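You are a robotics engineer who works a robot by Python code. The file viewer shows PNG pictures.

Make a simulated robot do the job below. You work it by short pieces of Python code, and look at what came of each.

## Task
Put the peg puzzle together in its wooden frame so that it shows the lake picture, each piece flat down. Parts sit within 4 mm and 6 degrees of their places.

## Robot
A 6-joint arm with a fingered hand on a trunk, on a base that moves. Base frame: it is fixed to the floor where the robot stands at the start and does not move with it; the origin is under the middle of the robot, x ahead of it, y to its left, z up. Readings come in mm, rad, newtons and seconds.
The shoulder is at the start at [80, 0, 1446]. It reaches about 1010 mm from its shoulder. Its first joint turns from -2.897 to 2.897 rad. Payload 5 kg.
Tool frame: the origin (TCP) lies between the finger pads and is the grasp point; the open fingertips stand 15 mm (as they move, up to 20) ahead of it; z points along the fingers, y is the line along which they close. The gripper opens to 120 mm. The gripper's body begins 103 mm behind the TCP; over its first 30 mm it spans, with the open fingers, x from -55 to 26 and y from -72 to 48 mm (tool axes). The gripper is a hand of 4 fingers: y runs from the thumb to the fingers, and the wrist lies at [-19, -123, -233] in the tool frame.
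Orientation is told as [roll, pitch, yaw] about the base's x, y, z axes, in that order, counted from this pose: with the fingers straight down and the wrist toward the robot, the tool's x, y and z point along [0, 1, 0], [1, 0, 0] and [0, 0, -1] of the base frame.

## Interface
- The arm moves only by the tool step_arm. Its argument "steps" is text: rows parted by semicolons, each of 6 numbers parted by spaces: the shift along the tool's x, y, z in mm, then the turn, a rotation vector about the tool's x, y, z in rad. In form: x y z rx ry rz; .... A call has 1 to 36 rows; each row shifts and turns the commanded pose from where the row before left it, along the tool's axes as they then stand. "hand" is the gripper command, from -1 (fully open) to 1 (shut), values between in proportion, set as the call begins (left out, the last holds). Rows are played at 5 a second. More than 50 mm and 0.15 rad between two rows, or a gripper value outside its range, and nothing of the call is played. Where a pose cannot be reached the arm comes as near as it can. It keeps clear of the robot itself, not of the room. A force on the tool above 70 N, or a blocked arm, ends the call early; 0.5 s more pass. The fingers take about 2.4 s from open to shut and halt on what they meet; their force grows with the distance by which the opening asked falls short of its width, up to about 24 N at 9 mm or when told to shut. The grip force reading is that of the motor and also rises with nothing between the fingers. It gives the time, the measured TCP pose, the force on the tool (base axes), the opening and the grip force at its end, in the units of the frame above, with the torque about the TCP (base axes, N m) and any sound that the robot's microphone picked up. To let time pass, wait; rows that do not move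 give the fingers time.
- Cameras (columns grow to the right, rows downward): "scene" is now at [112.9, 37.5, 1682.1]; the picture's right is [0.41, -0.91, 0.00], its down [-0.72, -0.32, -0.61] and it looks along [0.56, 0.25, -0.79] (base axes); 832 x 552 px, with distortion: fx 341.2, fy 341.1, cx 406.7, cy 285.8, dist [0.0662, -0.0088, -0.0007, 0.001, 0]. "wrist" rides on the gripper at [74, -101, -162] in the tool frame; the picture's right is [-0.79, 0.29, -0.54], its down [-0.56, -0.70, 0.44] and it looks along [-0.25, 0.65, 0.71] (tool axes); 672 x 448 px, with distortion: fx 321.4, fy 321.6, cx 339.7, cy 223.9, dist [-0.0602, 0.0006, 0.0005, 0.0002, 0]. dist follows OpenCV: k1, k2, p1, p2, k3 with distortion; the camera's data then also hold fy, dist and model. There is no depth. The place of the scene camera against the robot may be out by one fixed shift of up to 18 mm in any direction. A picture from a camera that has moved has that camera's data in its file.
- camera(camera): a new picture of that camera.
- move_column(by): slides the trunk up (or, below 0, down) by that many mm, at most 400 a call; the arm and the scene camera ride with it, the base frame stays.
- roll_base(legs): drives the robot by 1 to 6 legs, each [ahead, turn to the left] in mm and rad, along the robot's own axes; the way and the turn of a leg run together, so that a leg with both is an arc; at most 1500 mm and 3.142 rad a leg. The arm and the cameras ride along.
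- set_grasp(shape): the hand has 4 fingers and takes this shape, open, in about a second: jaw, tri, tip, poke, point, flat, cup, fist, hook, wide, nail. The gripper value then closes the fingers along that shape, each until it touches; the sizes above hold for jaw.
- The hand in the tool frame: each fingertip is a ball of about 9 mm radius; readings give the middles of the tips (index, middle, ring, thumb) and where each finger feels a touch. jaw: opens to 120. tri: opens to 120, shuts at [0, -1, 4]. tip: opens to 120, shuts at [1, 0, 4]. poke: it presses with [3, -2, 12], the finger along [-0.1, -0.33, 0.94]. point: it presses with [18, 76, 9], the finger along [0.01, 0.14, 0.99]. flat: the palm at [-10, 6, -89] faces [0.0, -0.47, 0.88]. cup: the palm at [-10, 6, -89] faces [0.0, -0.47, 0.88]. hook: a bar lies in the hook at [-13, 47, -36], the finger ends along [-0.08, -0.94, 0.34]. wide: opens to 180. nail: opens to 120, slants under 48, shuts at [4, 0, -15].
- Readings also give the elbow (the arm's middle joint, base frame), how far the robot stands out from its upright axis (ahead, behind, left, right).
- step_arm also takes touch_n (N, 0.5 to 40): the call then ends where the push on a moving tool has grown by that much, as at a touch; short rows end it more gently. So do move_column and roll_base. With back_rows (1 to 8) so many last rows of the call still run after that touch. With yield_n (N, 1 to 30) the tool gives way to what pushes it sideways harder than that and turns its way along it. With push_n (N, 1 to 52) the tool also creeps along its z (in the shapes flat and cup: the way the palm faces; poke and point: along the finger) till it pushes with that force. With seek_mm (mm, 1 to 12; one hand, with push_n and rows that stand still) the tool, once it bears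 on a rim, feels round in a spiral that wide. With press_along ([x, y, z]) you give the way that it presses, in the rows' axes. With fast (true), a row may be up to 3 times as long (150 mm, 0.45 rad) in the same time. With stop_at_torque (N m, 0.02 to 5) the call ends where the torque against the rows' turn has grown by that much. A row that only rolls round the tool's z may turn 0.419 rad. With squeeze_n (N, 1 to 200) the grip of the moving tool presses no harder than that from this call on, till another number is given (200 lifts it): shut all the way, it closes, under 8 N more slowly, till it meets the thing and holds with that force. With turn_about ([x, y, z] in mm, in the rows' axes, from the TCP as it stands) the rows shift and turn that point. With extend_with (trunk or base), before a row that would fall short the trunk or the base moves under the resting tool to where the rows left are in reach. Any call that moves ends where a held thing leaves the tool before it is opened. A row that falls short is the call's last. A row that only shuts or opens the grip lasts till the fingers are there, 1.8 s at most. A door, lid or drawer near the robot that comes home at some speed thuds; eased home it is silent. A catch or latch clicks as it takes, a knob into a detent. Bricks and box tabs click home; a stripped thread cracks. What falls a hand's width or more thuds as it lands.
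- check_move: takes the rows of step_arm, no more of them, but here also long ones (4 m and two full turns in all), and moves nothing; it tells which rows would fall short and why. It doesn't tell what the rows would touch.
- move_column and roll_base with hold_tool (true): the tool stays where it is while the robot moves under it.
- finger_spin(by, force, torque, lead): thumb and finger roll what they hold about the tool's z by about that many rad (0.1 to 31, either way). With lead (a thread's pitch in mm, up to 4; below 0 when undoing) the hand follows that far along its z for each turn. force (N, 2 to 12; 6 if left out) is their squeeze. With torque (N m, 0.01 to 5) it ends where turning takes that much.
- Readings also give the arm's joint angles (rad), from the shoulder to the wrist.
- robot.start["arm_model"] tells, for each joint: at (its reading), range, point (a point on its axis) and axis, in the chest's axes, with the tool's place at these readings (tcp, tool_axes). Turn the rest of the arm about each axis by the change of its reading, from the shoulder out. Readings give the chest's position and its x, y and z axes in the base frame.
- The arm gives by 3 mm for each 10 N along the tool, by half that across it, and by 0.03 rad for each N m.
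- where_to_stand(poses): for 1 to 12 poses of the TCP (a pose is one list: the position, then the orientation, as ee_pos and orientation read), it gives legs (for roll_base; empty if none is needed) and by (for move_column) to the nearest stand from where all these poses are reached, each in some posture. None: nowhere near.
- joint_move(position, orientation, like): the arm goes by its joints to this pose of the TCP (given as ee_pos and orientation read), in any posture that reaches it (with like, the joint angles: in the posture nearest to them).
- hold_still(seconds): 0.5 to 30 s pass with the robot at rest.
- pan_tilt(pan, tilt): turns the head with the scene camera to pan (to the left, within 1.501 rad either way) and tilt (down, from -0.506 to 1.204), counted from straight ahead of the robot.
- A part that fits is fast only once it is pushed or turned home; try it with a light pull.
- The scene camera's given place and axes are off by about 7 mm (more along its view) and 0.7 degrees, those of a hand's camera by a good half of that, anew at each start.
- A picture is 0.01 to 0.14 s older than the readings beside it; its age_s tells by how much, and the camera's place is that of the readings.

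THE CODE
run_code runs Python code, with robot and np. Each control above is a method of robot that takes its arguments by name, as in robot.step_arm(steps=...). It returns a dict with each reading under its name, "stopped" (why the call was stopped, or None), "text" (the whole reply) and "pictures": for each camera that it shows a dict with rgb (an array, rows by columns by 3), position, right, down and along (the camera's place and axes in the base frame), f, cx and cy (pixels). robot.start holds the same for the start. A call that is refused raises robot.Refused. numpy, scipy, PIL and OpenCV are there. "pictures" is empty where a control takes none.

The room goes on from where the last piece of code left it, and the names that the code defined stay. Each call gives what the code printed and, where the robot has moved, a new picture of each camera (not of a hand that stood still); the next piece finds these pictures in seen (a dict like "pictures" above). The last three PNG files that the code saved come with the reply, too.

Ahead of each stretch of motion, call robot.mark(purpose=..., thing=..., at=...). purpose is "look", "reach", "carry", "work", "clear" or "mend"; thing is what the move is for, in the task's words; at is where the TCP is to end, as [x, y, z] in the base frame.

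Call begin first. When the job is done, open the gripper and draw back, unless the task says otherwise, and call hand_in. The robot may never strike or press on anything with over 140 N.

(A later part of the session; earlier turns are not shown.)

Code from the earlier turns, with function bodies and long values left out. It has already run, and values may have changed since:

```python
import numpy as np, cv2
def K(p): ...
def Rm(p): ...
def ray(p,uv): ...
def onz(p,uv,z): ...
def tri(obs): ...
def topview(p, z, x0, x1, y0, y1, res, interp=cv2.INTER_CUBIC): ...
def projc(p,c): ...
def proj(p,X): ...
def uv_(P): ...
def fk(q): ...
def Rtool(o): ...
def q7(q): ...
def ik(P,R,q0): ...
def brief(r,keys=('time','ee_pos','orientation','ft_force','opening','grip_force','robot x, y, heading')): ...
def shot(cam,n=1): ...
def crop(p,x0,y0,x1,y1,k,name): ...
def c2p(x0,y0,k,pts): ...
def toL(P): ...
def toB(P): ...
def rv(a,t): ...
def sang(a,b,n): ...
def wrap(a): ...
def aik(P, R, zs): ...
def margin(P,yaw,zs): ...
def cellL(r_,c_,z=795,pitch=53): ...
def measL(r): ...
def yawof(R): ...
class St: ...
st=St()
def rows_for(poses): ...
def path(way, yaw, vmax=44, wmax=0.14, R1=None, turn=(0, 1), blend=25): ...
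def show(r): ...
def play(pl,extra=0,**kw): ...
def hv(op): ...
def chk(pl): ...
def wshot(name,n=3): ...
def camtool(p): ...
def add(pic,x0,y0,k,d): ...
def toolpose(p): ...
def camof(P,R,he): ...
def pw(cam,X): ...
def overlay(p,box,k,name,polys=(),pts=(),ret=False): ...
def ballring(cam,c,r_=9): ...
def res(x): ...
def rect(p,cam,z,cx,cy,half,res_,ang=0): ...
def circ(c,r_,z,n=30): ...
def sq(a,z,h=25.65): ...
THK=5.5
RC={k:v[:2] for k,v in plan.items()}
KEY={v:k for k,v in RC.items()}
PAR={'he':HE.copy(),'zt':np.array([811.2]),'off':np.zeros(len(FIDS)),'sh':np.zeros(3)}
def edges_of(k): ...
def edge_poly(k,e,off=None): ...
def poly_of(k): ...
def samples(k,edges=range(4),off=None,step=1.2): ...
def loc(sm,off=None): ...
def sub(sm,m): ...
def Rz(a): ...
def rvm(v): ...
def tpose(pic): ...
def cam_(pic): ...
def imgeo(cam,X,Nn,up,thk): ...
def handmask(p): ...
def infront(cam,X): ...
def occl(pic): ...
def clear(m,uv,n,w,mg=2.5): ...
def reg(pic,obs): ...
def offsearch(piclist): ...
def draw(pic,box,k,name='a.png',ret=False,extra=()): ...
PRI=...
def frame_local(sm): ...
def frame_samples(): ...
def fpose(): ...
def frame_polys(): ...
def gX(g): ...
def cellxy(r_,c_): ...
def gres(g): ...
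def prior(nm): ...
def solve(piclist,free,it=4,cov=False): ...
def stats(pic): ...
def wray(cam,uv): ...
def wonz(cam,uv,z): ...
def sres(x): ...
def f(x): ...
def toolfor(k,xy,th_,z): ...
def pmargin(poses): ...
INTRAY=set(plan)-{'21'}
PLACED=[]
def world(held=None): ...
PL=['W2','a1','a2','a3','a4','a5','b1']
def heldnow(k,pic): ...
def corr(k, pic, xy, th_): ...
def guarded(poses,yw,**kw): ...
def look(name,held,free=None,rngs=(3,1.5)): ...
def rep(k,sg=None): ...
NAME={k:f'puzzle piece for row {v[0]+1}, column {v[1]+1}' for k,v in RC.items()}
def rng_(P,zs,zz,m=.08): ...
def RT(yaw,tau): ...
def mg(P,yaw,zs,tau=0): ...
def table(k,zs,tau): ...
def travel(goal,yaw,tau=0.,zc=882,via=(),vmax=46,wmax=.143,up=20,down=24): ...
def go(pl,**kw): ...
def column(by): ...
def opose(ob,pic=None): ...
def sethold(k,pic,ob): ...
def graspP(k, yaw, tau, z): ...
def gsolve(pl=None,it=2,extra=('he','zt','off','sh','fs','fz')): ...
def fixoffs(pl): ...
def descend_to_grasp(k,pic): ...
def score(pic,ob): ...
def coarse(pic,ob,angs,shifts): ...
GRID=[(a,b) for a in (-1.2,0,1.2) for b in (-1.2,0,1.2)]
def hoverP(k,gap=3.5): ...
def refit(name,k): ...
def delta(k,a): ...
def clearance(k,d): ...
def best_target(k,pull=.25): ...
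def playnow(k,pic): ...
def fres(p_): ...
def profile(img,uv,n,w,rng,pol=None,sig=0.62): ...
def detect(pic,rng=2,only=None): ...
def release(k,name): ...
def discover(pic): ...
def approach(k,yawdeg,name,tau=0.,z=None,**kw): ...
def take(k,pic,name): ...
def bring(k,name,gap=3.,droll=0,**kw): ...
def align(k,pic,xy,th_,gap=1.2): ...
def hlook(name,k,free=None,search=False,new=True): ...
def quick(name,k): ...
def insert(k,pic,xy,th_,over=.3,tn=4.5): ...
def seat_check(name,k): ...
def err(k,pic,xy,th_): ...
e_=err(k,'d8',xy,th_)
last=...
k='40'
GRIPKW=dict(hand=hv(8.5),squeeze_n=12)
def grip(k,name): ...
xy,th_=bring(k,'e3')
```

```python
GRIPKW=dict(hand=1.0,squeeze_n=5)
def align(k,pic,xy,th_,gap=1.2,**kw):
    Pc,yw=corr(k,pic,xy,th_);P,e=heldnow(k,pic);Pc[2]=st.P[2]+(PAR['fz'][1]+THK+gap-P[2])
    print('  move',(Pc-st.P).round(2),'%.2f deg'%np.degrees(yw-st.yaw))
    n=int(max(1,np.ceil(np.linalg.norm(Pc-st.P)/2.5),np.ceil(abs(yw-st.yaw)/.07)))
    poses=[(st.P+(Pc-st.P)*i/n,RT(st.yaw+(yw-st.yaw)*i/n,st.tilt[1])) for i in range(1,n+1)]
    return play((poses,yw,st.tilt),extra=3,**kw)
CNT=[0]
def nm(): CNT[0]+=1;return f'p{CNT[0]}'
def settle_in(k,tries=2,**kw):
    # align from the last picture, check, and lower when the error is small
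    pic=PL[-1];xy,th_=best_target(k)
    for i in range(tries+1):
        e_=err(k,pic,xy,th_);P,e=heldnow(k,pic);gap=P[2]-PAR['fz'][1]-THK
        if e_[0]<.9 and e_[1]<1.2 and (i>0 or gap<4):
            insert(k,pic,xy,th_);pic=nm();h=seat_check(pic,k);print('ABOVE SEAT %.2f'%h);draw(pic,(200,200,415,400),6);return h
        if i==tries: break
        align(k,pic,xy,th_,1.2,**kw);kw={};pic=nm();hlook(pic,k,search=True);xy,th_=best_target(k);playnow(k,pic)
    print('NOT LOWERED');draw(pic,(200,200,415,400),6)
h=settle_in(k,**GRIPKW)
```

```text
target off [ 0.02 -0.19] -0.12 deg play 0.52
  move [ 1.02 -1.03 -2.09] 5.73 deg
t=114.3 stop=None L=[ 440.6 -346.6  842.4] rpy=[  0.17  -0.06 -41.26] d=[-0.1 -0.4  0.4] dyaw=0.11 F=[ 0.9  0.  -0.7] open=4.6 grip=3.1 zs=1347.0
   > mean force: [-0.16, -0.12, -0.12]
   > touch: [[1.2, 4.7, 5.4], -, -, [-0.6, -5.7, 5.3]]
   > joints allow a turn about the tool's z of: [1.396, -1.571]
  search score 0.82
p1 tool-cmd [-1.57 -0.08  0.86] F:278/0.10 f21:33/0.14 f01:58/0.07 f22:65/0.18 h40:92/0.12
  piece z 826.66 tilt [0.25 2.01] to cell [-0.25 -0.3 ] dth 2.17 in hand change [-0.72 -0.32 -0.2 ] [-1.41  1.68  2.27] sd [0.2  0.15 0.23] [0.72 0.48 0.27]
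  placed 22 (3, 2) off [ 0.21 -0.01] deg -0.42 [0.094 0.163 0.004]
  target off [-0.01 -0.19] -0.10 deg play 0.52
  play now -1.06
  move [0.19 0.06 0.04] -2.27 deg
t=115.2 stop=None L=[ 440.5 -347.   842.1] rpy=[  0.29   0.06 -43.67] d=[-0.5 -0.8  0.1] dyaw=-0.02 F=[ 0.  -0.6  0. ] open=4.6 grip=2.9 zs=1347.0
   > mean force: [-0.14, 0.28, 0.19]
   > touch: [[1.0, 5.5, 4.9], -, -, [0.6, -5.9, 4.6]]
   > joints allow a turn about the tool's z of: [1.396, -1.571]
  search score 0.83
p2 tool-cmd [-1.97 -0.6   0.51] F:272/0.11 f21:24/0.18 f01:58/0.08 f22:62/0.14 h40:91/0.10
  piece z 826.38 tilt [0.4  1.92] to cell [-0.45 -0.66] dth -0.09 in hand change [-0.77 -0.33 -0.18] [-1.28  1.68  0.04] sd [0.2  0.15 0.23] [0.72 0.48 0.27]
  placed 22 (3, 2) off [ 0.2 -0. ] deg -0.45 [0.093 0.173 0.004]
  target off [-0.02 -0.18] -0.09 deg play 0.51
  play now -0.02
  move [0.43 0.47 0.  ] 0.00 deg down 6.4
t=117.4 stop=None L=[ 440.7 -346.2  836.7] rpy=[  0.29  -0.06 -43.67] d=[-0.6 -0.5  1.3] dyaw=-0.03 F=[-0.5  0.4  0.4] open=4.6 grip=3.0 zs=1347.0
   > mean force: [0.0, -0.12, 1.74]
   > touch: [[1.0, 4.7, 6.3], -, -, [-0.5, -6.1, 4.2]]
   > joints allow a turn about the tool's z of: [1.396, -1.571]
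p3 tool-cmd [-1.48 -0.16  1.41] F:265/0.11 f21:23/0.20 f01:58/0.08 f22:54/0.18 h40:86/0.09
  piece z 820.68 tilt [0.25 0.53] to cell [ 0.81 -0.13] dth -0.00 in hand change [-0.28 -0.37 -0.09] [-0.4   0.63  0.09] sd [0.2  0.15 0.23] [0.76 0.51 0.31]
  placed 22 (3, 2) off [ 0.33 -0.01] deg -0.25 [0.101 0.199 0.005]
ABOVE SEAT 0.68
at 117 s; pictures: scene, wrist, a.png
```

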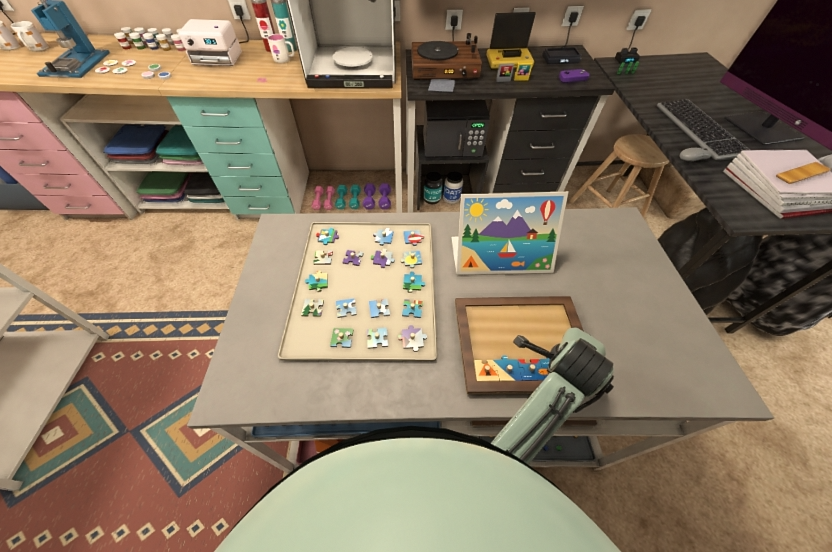

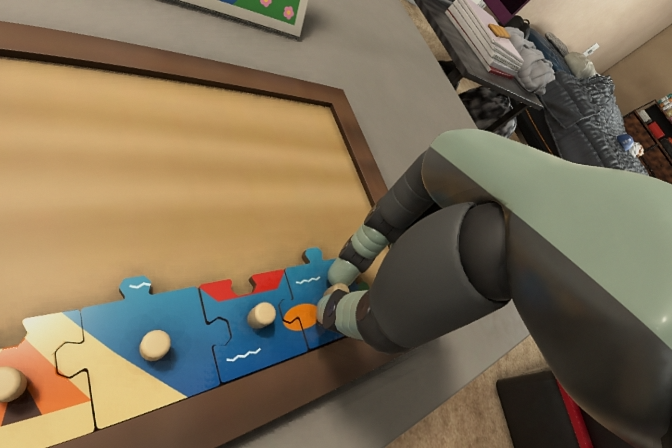

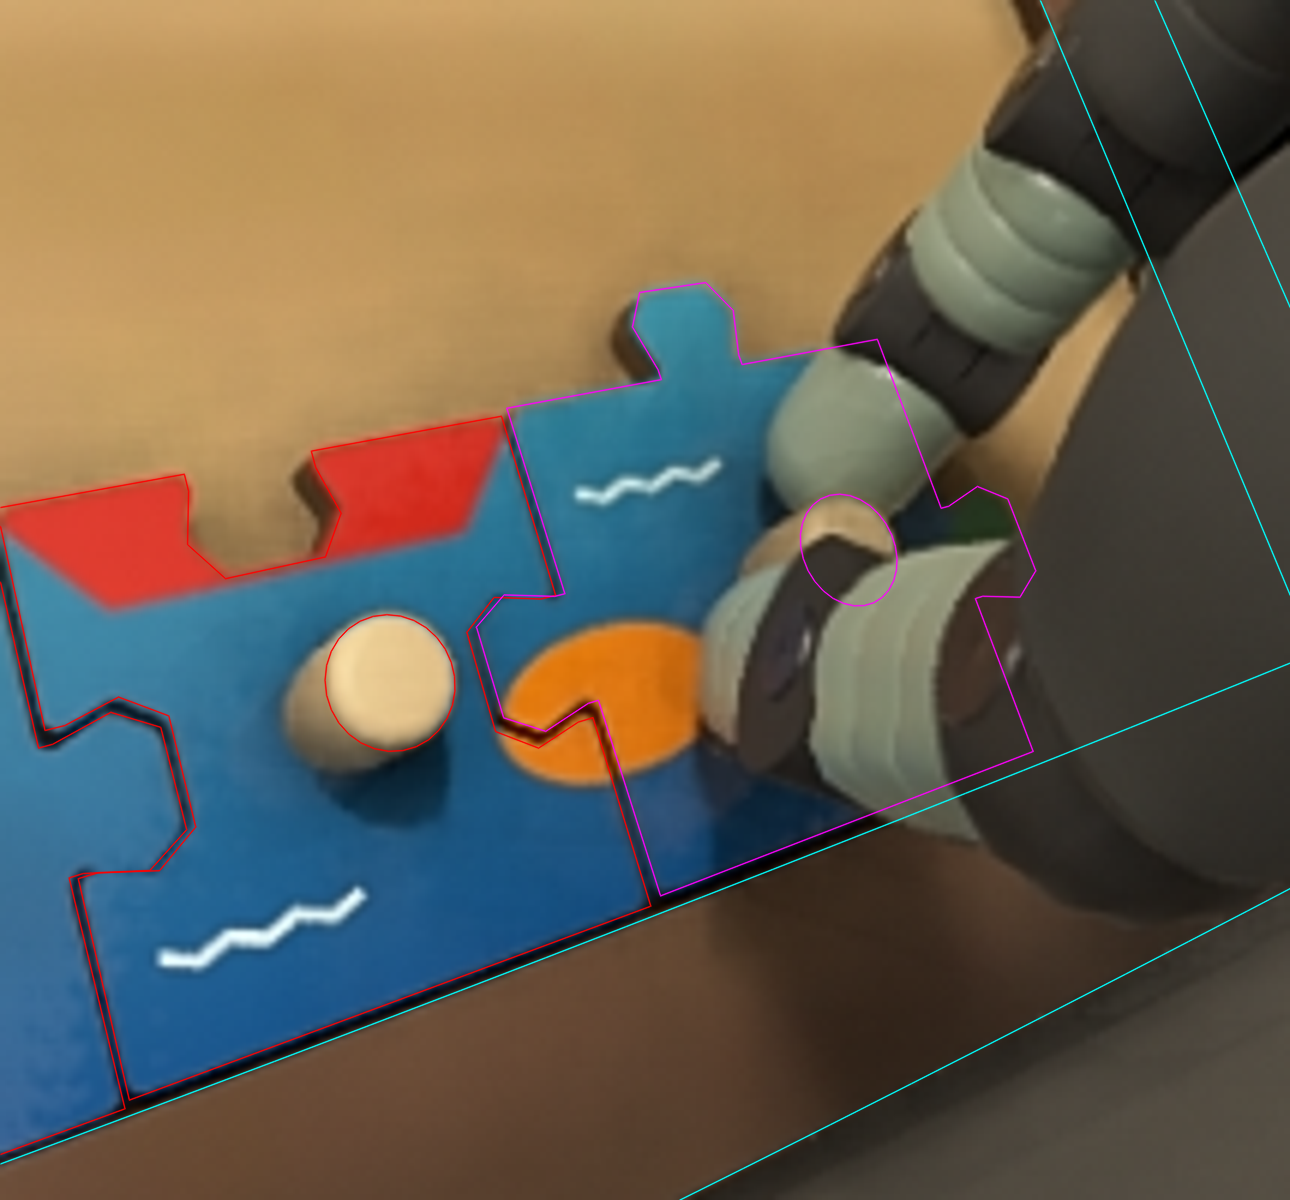

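```python
def flatpose(k,pic):
    P,e=heldnow(k,pic);c=cam_(pic)[0];Q=c+(P-c)*(PAR['fz'][1]-c[2])/(P[2]-c[2]);return Q,e
def nudge(k,thr=.6,gain=.9):
    Q,e=flatpose(k,PL[-1]);d=cellxy(*RC[k])-Q[:2];print('  seated off',(-d).round(2))
    if np.linalg.norm(d)>thr:
        tg=st.P+np.r_[d*gain,0];play(([(tg,st.R)],st.yaw,st.tilt),extra=1);return d*gain
    return np.zeros(2)
def release(k,dn=np.zeros(2)):
    Q,e=flatpose(k,PL[-1]);PAR['f'+k]=np.r_[Q[:2]+dn*.8,e[2]];a=PAR['f'+k].copy();name=nm()
    robot.mark(purpose="clear",thing=NAME[k],at=toB(st.P+[0,0,45]).tolist())
    r=play(([(st.P,st.R)],st.yaw,st.tilt),extra=1,hand=hv(25));PLACED.append(k)
    PRI['f'+k]=(a,np.array([.5,.5,.015]));nb=['f'+q for q in PLACED if q!=k]
    for o in nb: PRI[o]=(PAR[o].copy(),np.array([.25,.25,.008]))
    sg=look(name,None,['f'+k]+nb,rngs=(2.5,1.5))
    for o in ['f'+k]+nb: PRI[o]=(PAR[o].copy(),np.array([.3,.3,.01]))
    rep(k,sg)
    for _,_,f,n in edges_of(k):
        if f and KEY[n] in PLACED: rep(KEY[n])
    draw(name,(200,200,415,400),6,'b.png')
release(k,nudge(k))
k='41';approach(k,76,'f1',zc=878);draw('f1',(0,0,672,448),2)
```

```text
seated off [ 0.9  -0.61]
t=118.0 stop=None L=[ 439.5 -346.5  836.4] rpy=[  0.29  -0.06 -43.67] d=[-1.1 -1.4  1. ] dyaw=-0.03 F=[ 0.3 -0.7  1.9] open=4.8 grip=3.3 zs=1347.0
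   > touch: [[2.1, 5.1, 6.5], -, -, [-0.1, -5.4, 4.2]]
   > joints allow a turn about the tool's z of: [1.396, -1.571]
t=119.8 stop=None L=[ 439.4 -346.6  836.1] rpy=[  0.29   0.06 -43.67] d=[-1.1 -1.5  0.7] dyaw=-0.03 F=[ 0.4 -0.  -0.1] open=24.4 grip=0.0 zs=1347.0
   > mean force: [-0.19, -0.07, 0.23]
   > joints allow a turn about the tool's z of: [1.396, -1.571]
p4 tool [ 438.93 -345.94  836.64] minus cmd [-1.62 -0.83  1.27] F:269/0.10 f21:24/0.21 f01:58/0.07 f22:53/0.20 f40:25/0.10
  placed 40 (3, 3) off [-0.22 -0.42] deg -0.13 [0.166 0.325 0.008]
  placed 22 (3, 2) off [ 0.35 -0.06] deg -0.25 
rows 20 margin 0.20 
t=124.3 stop=None L=[533.4 162.5 832.5] rpy=[-0.06  0.11 76.09] d=[-0.6 -1.4  1.3] dyaw=0.09 F=[ 0.7 -0.4 -0.3] open=24.7 grip=0.0 zs=1347.0
   > mean force: [0.25, -0.26, 0.06]
   > joints allow a turn about the tool's z of: [2.443, -0.524]
f1 tool [533.33 163.77 831.94] minus cmd [-0.66 -0.1   0.78] t11:72/0.13 t12:10/0.08 t31:11/0.05 t32:36/0.06 t41:53/0.16 t42:54/0.12
to go [-0.54 -0.5  -5.43]
at 124 s; pictures: scene, wrist, b.png, a.png
```

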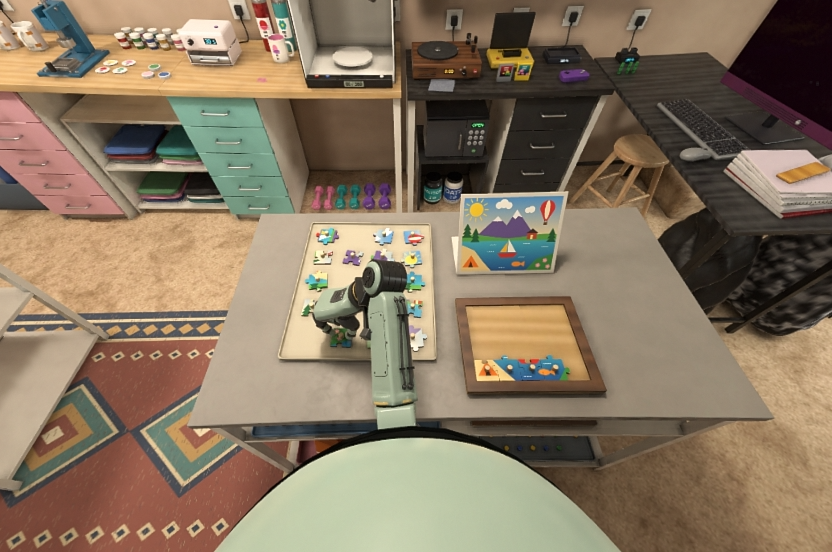

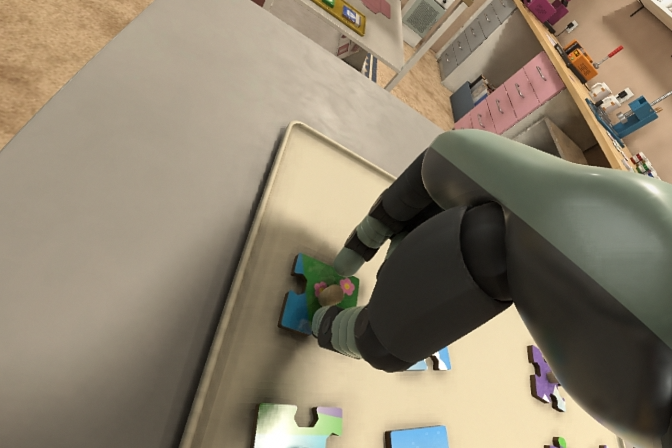

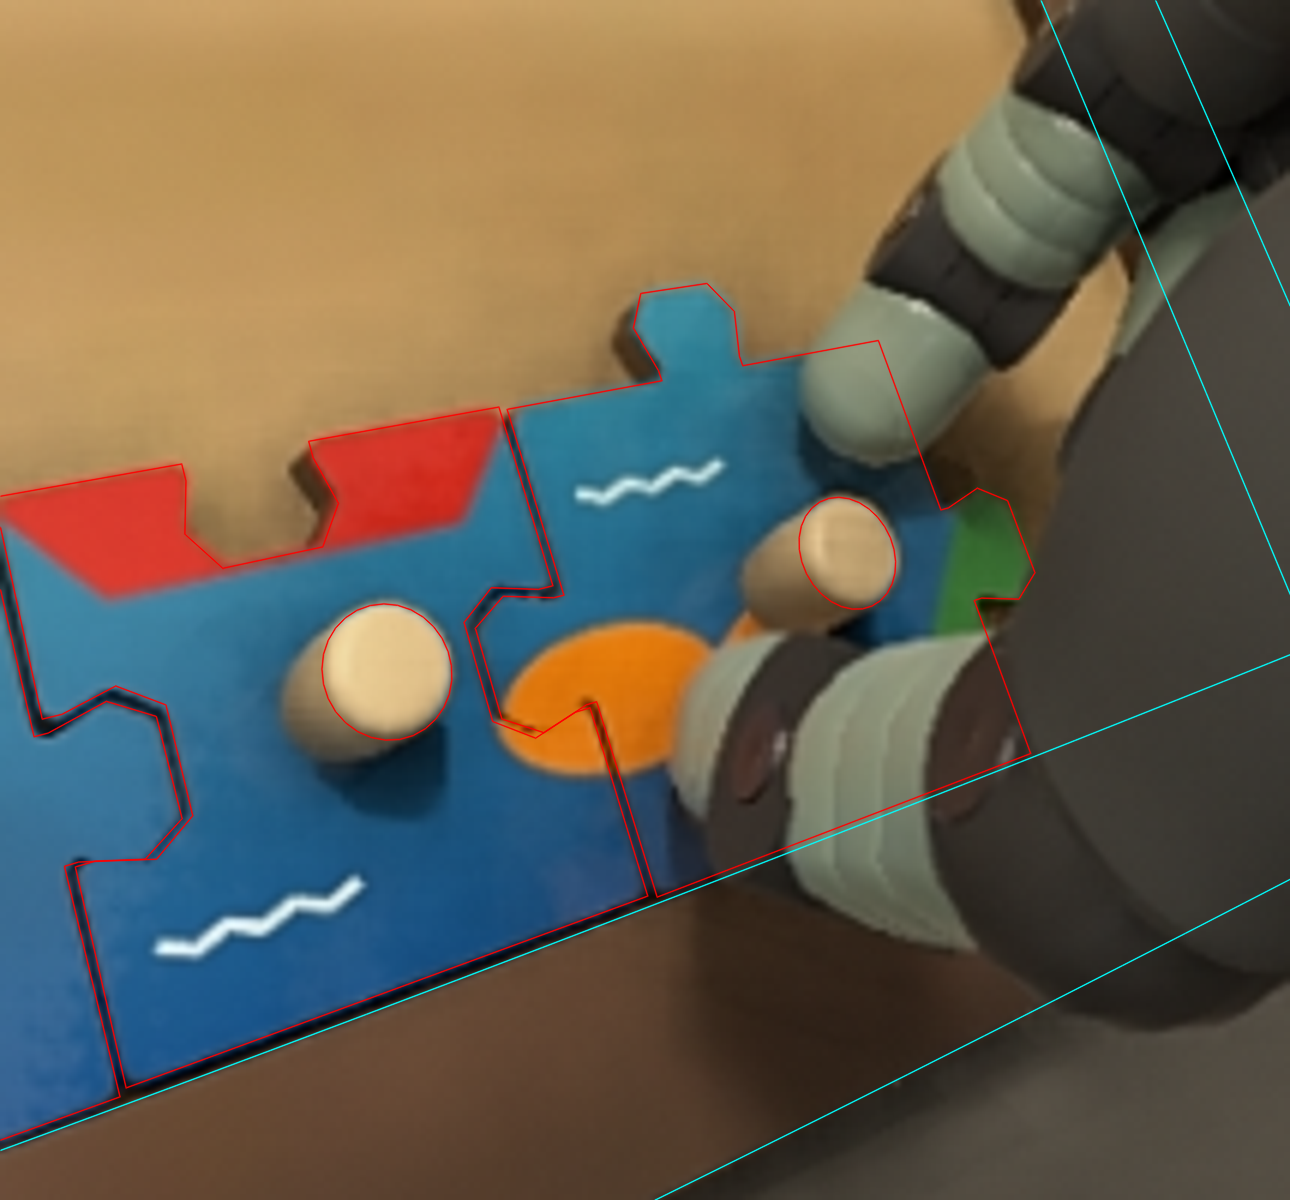

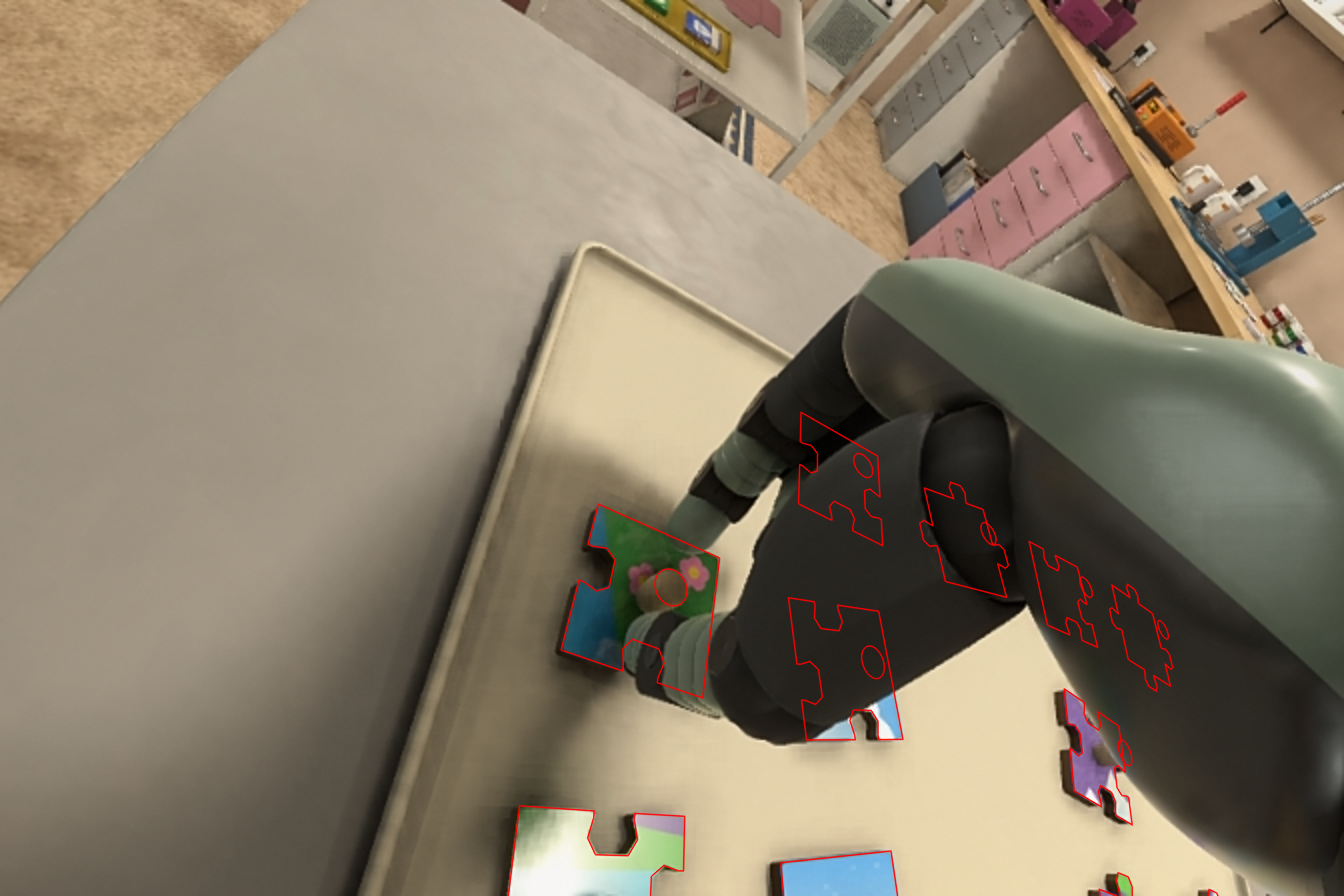

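```python
GRIPKW=dict(hand=1.0,squeeze_n=8)
sg=gsolve();GZ=PAR['zt'][0]+15.5
take(k,'f1',nm());xy,th_=bring(k,nm());draw(PL[-1],(200,200,415,400),6)
```

```text
he [-0.273 -1.637  2.183] [-0.026  0.376  0.374] +- [0.243 0.231 0.554] zt [810.808] F [ 515.554 -292.669    0.008] [104.197 129.862  24.478] [819.754 820.   ] [0.564 0.4  ]
corr [-0.3 -0.3 -5.6]
t=125.4 stop=None L=[533.  163.2 827.3] rpy=[-0.06  0.   76.09] d=[-0.7 -0.4  1.7] dyaw=0.09 F=[0.6 0.  0.1] open=26.6 grip=0.1 zs=1347.0
   > joints allow a turn about the tool's z of: [2.443, -0.524]
t=127.3 stop=None L=[533.2 163.3 827.1] rpy=[-0.06  0.11 76.09] d=[-0.4 -0.3  1.5] dyaw=0.09 F=[-0.3 -0.4  0.9] open=9.6 grip=8.3 zs=1347.0
   > mean force: [0.09, -0.03, 0.08]
   > touch: [[1.6, 4.1, 5.5], -, -, [-0.2, -6.6, 2.9]]
   > joints allow a turn about the tool's z of: [2.443, -0.524]
p5 score 0.72 t11:62/0.12 t12:11/0.08 t31:13/0.11 t32:35/0.08 t42:53/0.10 t41b:52/0.17 | moved [-0.01 -0.33] 3.0 deg in hand [ -1.466   0.893 -15.825   0.     -0.002   1.816] sd [0.154 0.067 0.264] [1.2, 10.9, 5.3] [-0.5, -15.2, 3.6]
rows 26 margin 0.24 
t=133.2 stop=None L=[ 436.6 -397.9  844.9] rpy=[   0.23   -0.11 -103.6 ] d=[-1.9 -0.3  1. ] dyaw=-0.01 F=[-0.3  0.4 -0.6] open=8.3 grip=8.2 zs=1347.0
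   > mean force: [0.13, -0.23, -0.08]
   > touch: [[1.8, 5.1, 5.2], -, -, [1.2, -7.1, 3.1]]
   > joints allow a turn about the tool's z of: [0.524, -2.618]
  search score 0.78
p6 tool-cmd [-2.63  0.27  0.27] F:148/0.11 f22:6/0.34 f40:60/0.13 h41:81/0.07
  piece z 828.33 tilt [0.54 0.02] to cell [-1.17  0.77] dth -0.62 in hand change [ 0.01  0.32 -0.04] [-0.32  0.65 -0.64] sd [0.22 0.16 0.24] [0.85 0.49 0.35]
  placed 40 (3, 3) off [-0.32 -0.14] deg -0.23 [0.119 0.193 0.004]
  target off [-0.32 -0.14] 0.09 deg play 0.39
  play now -0.62
at 133 s; pictures: scene, wrist, a.png
```

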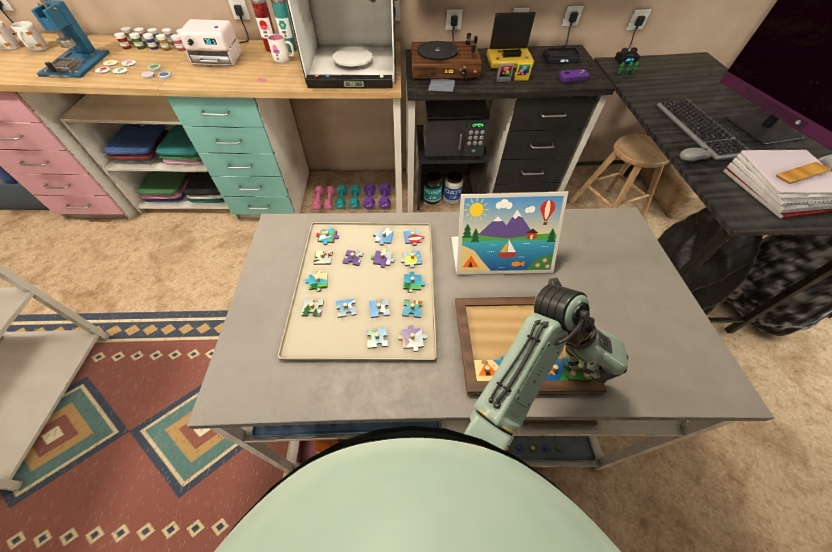

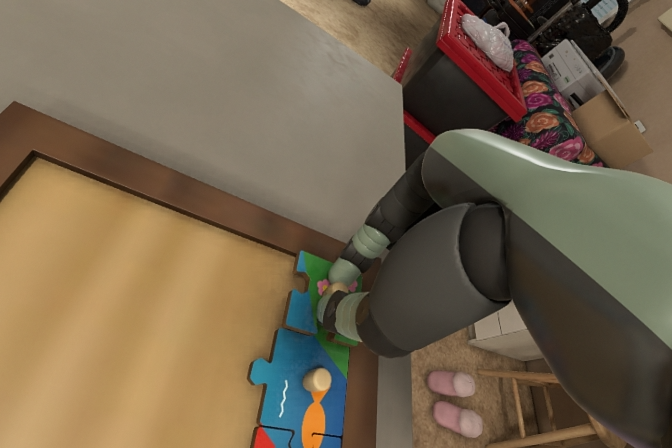

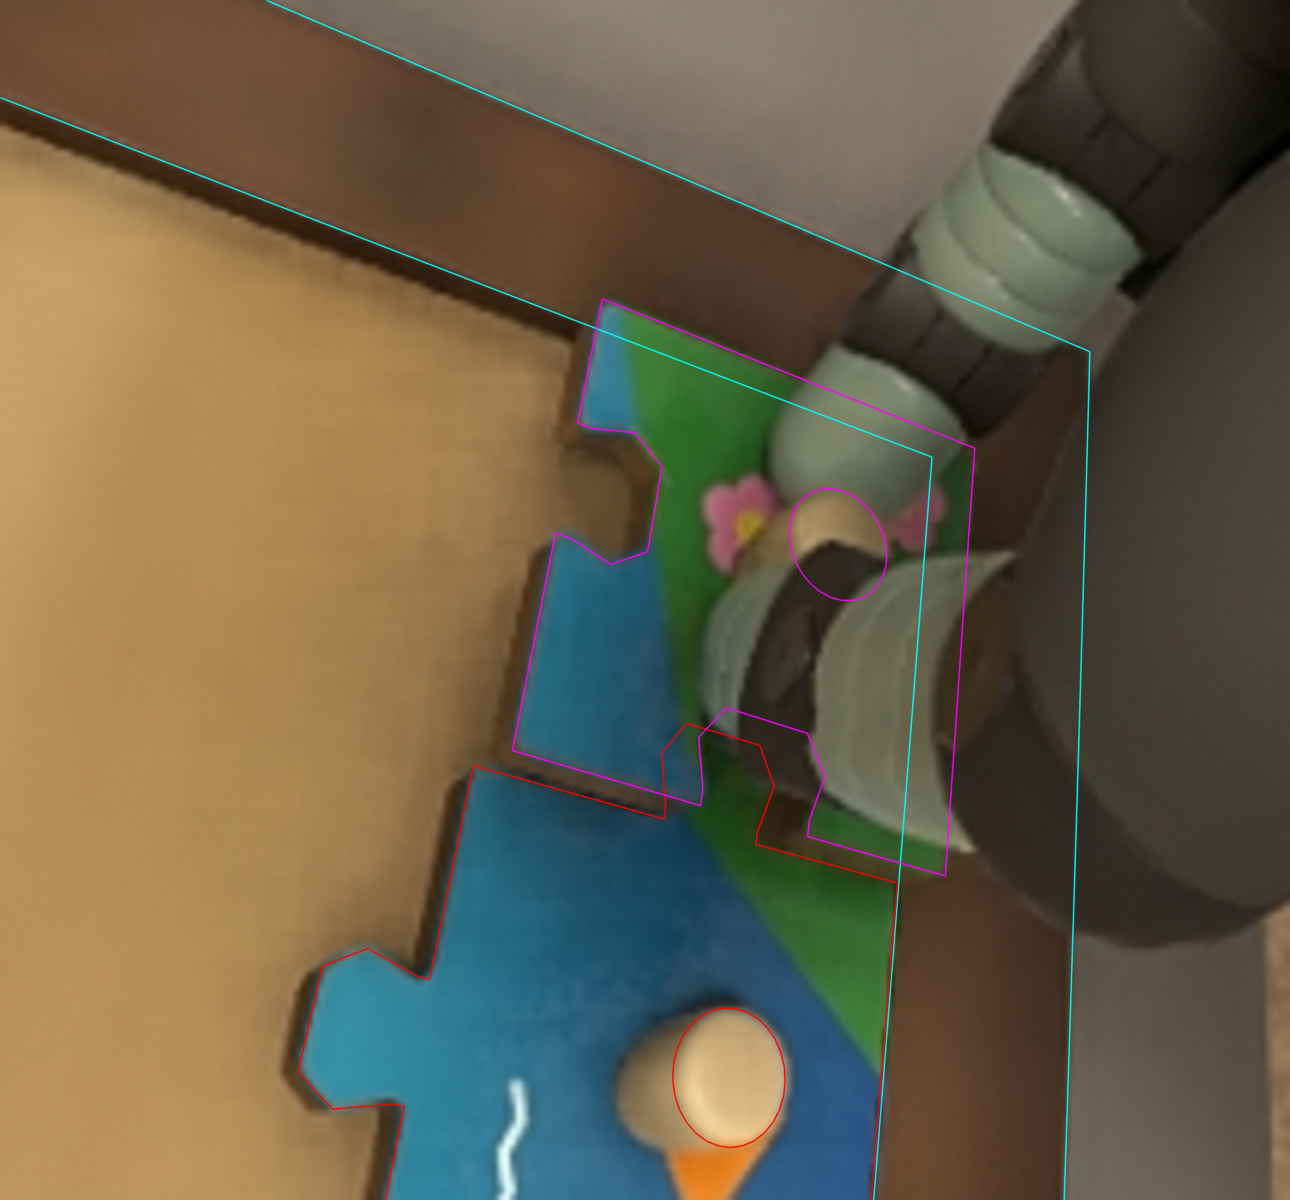

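```python
sg=gsolve();hlook(PL[-1],k,new=False);fres(PL[-1])
h=settle_in(k)
```

```text
he [-0.342 -1.619  2.176] [-0.028  0.377  0.375] +- [0.206 0.196 0.554] zt [810.803] F [ 515.591 -292.782    0.008] [104.217 129.895  24.49 ] [819.73 820.  ] [0.563 0.4  ]
p6 tool-cmd [-2.54  0.19  0.3 ] F:148/0.11 f22:6/0.39 f40:60/0.15 h41:81/0.07
  piece z 828.37 tilt [0.52 0.05] to cell [-1.2   0.79] dth -0.61 in hand change [ 0.03  0.25 -0.04] [-0.34  0.63  0.02] sd [0.22 0.16 0.24] [0.85 0.49 0.35]
  placed 40 (3, 3) off [-0.35 -0.09] deg -0.26 [0.12  0.194 0.004]
p6 iF:7 r+0.02 s0.05 w0.0 | iR:51 r-0.10 s0.12 w0.0 | oN:15 r-0.02 s0.12 w0.0 | oR:73 r-0.10 s0.13 w0.0  dcam [-0.65  0.41  0.23] [ 0.03 -0.    0.05]
  target off [-0.35 -0.13] 0.13 deg play 0.42
  move [ 0.87 -0.94 -1.67] 0.74 deg
t=134.1 stop=None L=[ 436.6 -399.   844. ] rpy=[   0.17   -0.06 -103.14] d=[-2.8 -0.4  1.7] dyaw=-0.29 F=[0.3 0.4 0.2] open=8.3 grip=8.2 zs=1347.0
   > mean force: [0.0, -0.02, -0.53]
   > touch: [[2.4, 5.5, 5.1], -, -, [1.6, -7.7, 3.8]]
   > joints allow a turn about the tool's z of: [0.524, -2.618]
  search score 0.83
p7 tool-cmd [-2.65  0.15  0.5 ] F:147/0.11 f40:58/0.18 h41:80/0.08
  piece z 826.90 tilt [ 0.5  -0.01] to cell [-0.45 -0.16] dth -0.12 in hand change [ 0.01  0.25 -0.04] [-0.29  0.64 -0.02] sd [0.22 0.16 0.24] [0.85 0.5  0.35]
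  placed 40 (3, 3) off [-0.33 -0.07] deg -0.30 [0.135 0.197 0.004]
  target off [-0.35 -0.12] 0.12 deg play 0.43
  play now 0.35
  move [0.11 0.03 0.  ] 0.23 deg down 6.9
t=136.3 stop=None L=[ 436.8 -399.   836.8] rpy=[   0.23   -0.11 -102.57] d=[-2.7 -0.5  1.7] dyaw=0.05 F=[0.2 0.8 2. ] open=8.3 grip=7.9 zs=1347.0
   > mean force: [0.1, -0.43, 1.41]
   > touch: [[1.8, 5.6, 5.0], -, -, [0.9, -6.7, 2.6]]
   > joints allow a turn about the tool's z of: [0.524, -2.618]
p8 tool-cmd [-2.22 -0.2   0.49] F:143/0.11 f40:58/0.10 h41:76/0.11
  piece z 819.70 tilt [0.32 0.28] to cell [-0.03 -0.82] dth -0.02 in hand change [ 0.36  0.22 -0.02] [-0.53  0.45 -0.38] sd [0.24 0.16 0.24] [0.9  0.53 0.34]
  placed 40 (3, 3) off [-0.35 -0.06] deg -0.18 [0.137 0.198 0.004]
ABOVE SEAT -0.30
at 136 s; pictures: scene, wrist, a.png
```

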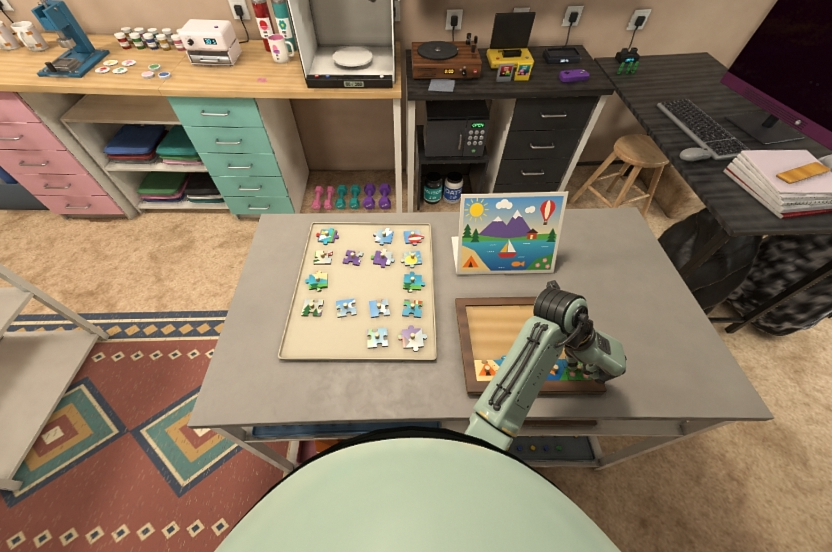

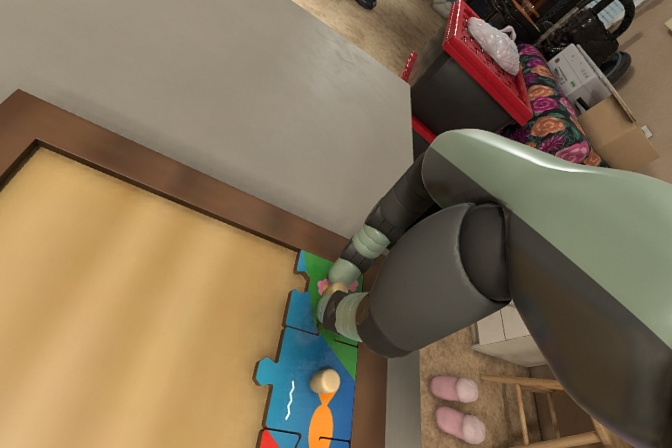

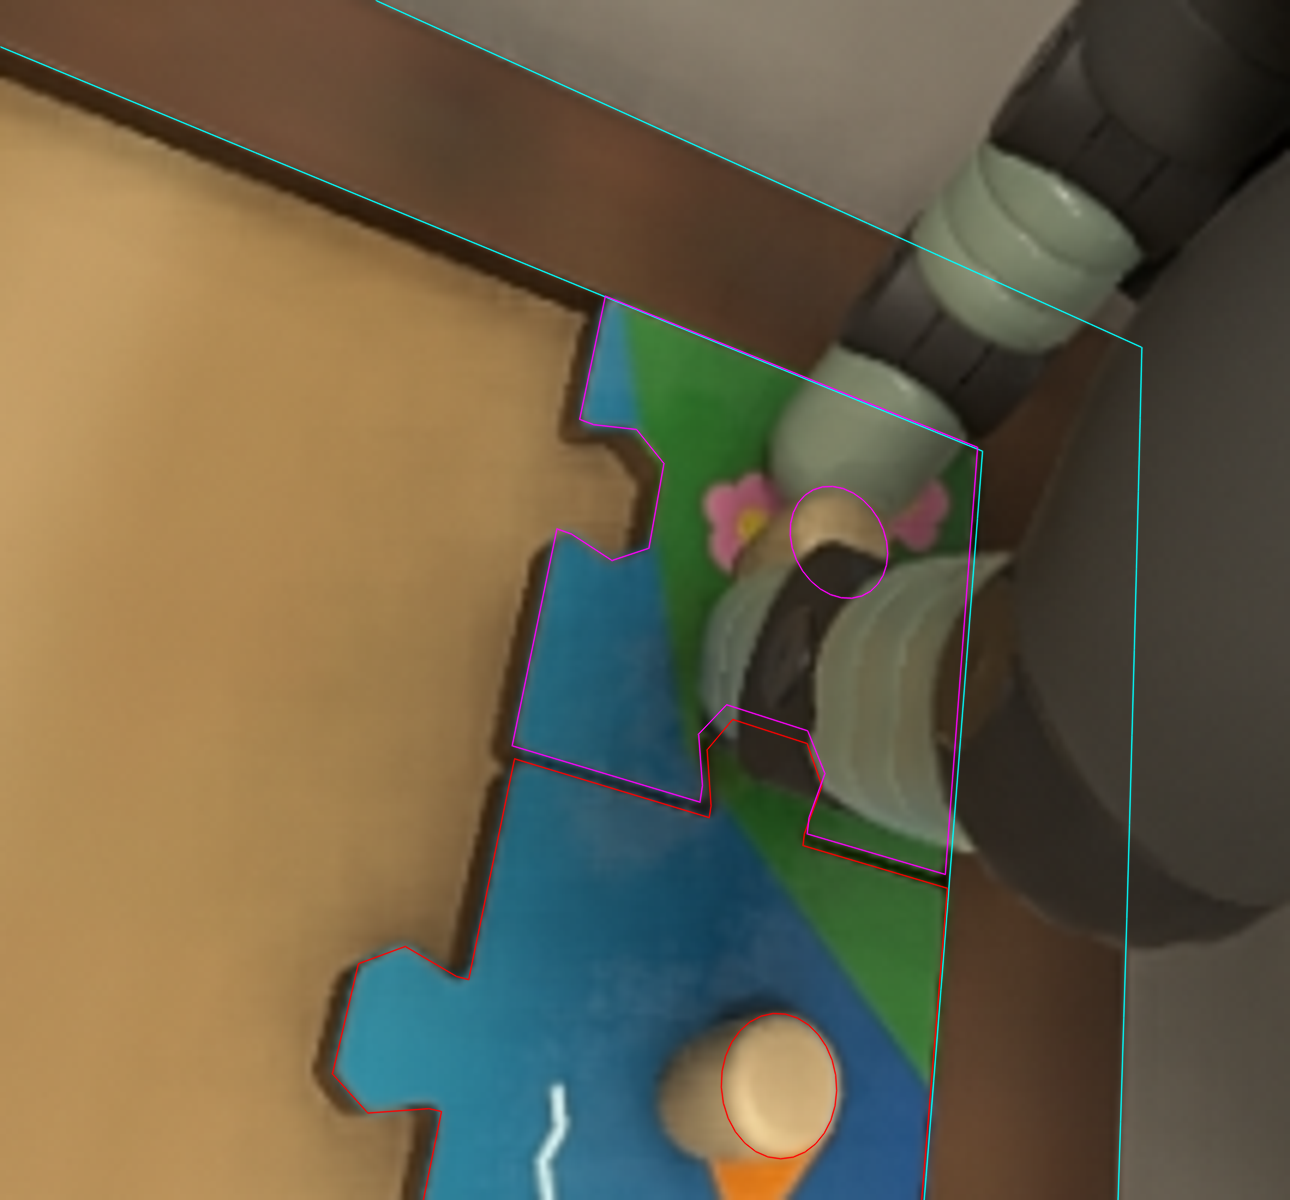

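```python
release(k,nudge(k,.7))
def lim(P,zs,tau,zz,m=.03):
    ok=[y for y in range(-170,171,2) if min(mg([*P[:2],z],np.radians(y),zs,np.radians(tau)) for z in zz)>m]
    return (ok[0],ok[-1]) if ok else None
for q in ('20','00'):
    print(q,np.degrees(wrap(PAR['F'][2]-PAR['t'+q][2])))
    for tau in ((-20,-15,-10,0) if q=='20' else (0,10,15,20,25,30)):
        print(' tau',tau,'pick',[(zs,lim(PAR['t'+q],zs,tau,(825,850))) for zs in ((1310,1346,1400) if q=='20' else (1200,1235,1270,1310,1346))],'\n        place',[(zs,lim(cellxy(*RC[q]),zs,tau,(834,868))) for zs in (1346,1400,1450,1500)])
```

```text
seated off [ 0.12 -0.67]
t=138.2 stop=None L=[ 436.7 -399.3  836.5] rpy=[   0.23   -0.11 -102.57] d=[-2.8 -0.8  1.4] dyaw=0.05 F=[0.6 1.2 1. ] open=28.6 grip=0.2 zs=1347.0
   > mean force: [0.17, -0.01, 1.15]
   > touch: [[3.7, 26.3, 16.2], -, -, -]
   > joints allow a turn about the tool's z of: [0.524, -2.618]
p9 tool [ 437.23 -398.94  835.24] minus cmd [-2.27 -0.41  0.18] F:142/0.11 f40:54/0.11 f41:44/0.10
  placed 41 (3, 4) off [ 0.08 -0.51] deg 0.16 [0.148 0.189 0.006]
  placed 40 (3, 3) off [-0.31 -0.13] deg -0.22 
20 172.82261680152075
 tau -20 pick [(1310, (-44, 140)), (1346, (-38, 134)), (1400, (-28, 124))] 
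        place [(1346, (-74, 72)), (1400, (-86, 84)), (1450, (-98, 94)), (1500, (-114, 110))]
 tau -15 pick [(1310, (-54, 134)), (1346, (-48, 128)), (1400, (-36, 116))] 
        place [(1346, (-78, 66)), (1400, (-90, 78)), (1450, (-102, 90)), (1500, (-118, 106))]
 tau -10 pick [(1310, (-64, 126)), (1346, (-58, 120)), (1400, (-46, 108))] 
        place [(1346, (-82, 60)), (1400, (-94, 72)), (1450, (-108, 86)), (1500, (-124, 104))]
 tau 0 pick [(1310, (-82, 108)), (1346, (-76, 100)), (1400, (-64, 90))] 
        place [(1346, (-94, 46)), (1400, (-106, 62)), (1450, (-120, 76)), (1500, (-136, 96))]
00 96.91176355049758
 tau 0 pick [(1200, (-12, 28)), (1235, (0, 16)), (1270, None), (1310, None), (1346, None)] 
        place [(1346, (-110, 44)), (1400, (-124, 60)), (1450, (-138, 78)), (1500, (-168, 100))]
 tau 10 pick [(1200, (-38, 20)), (1235, (-30, 12)), (1270, (-18, 0)), (1310, None), (1346, None)] 
        place [(1346, (-124, 34)), (1400, (-136, 50)), (1450, (-150, 76)), (1500, (-170, 170))]
 tau 15 pick [(1200, (-48, 16)), (1235, (-44, 10)), (1270, (-34, 2)), (1310, None), (1346, None)] 
        place [(1346, (-130, 30)), (1400, (-142, 46)), (1450, (-154, 80)), (1500, (-170, 56))]
 tau 20 pick [(1200, (-58, 14)), (1235, (-54, 10)), (1270, (-46, 2)), (1310, (-34, -10)), (1346, None)] 
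        place [(1346, (-136, 26)), (1400, (-148, 44)), (1450, (-160, 64)), (1500, (-170, 44))]
 tau 25 pick [(1200, (-66, 12)), (1235, (-62, 8)), (1270, (-56, 2)), (1310, (-46, -8)), (1346, None)] 
        place [(1346, (-142, 24)), (1400, (-152, 42)), (1450, (-164, 48)), (1500, (-170, 32))]
 tau 30 pick [(1200, (-72, 10)), (1235, (-68, 6)), (1270, (-62, 2)), (1310, (-54, -8)), (1346, (-40, -20))] 
        place [(1346, (-148, 20)), (1400, (-156, 42)), (1450, (-168, 36)), (1500, (-170, 22))]
at 138 s; pictures: scene, wrist, b.png
```

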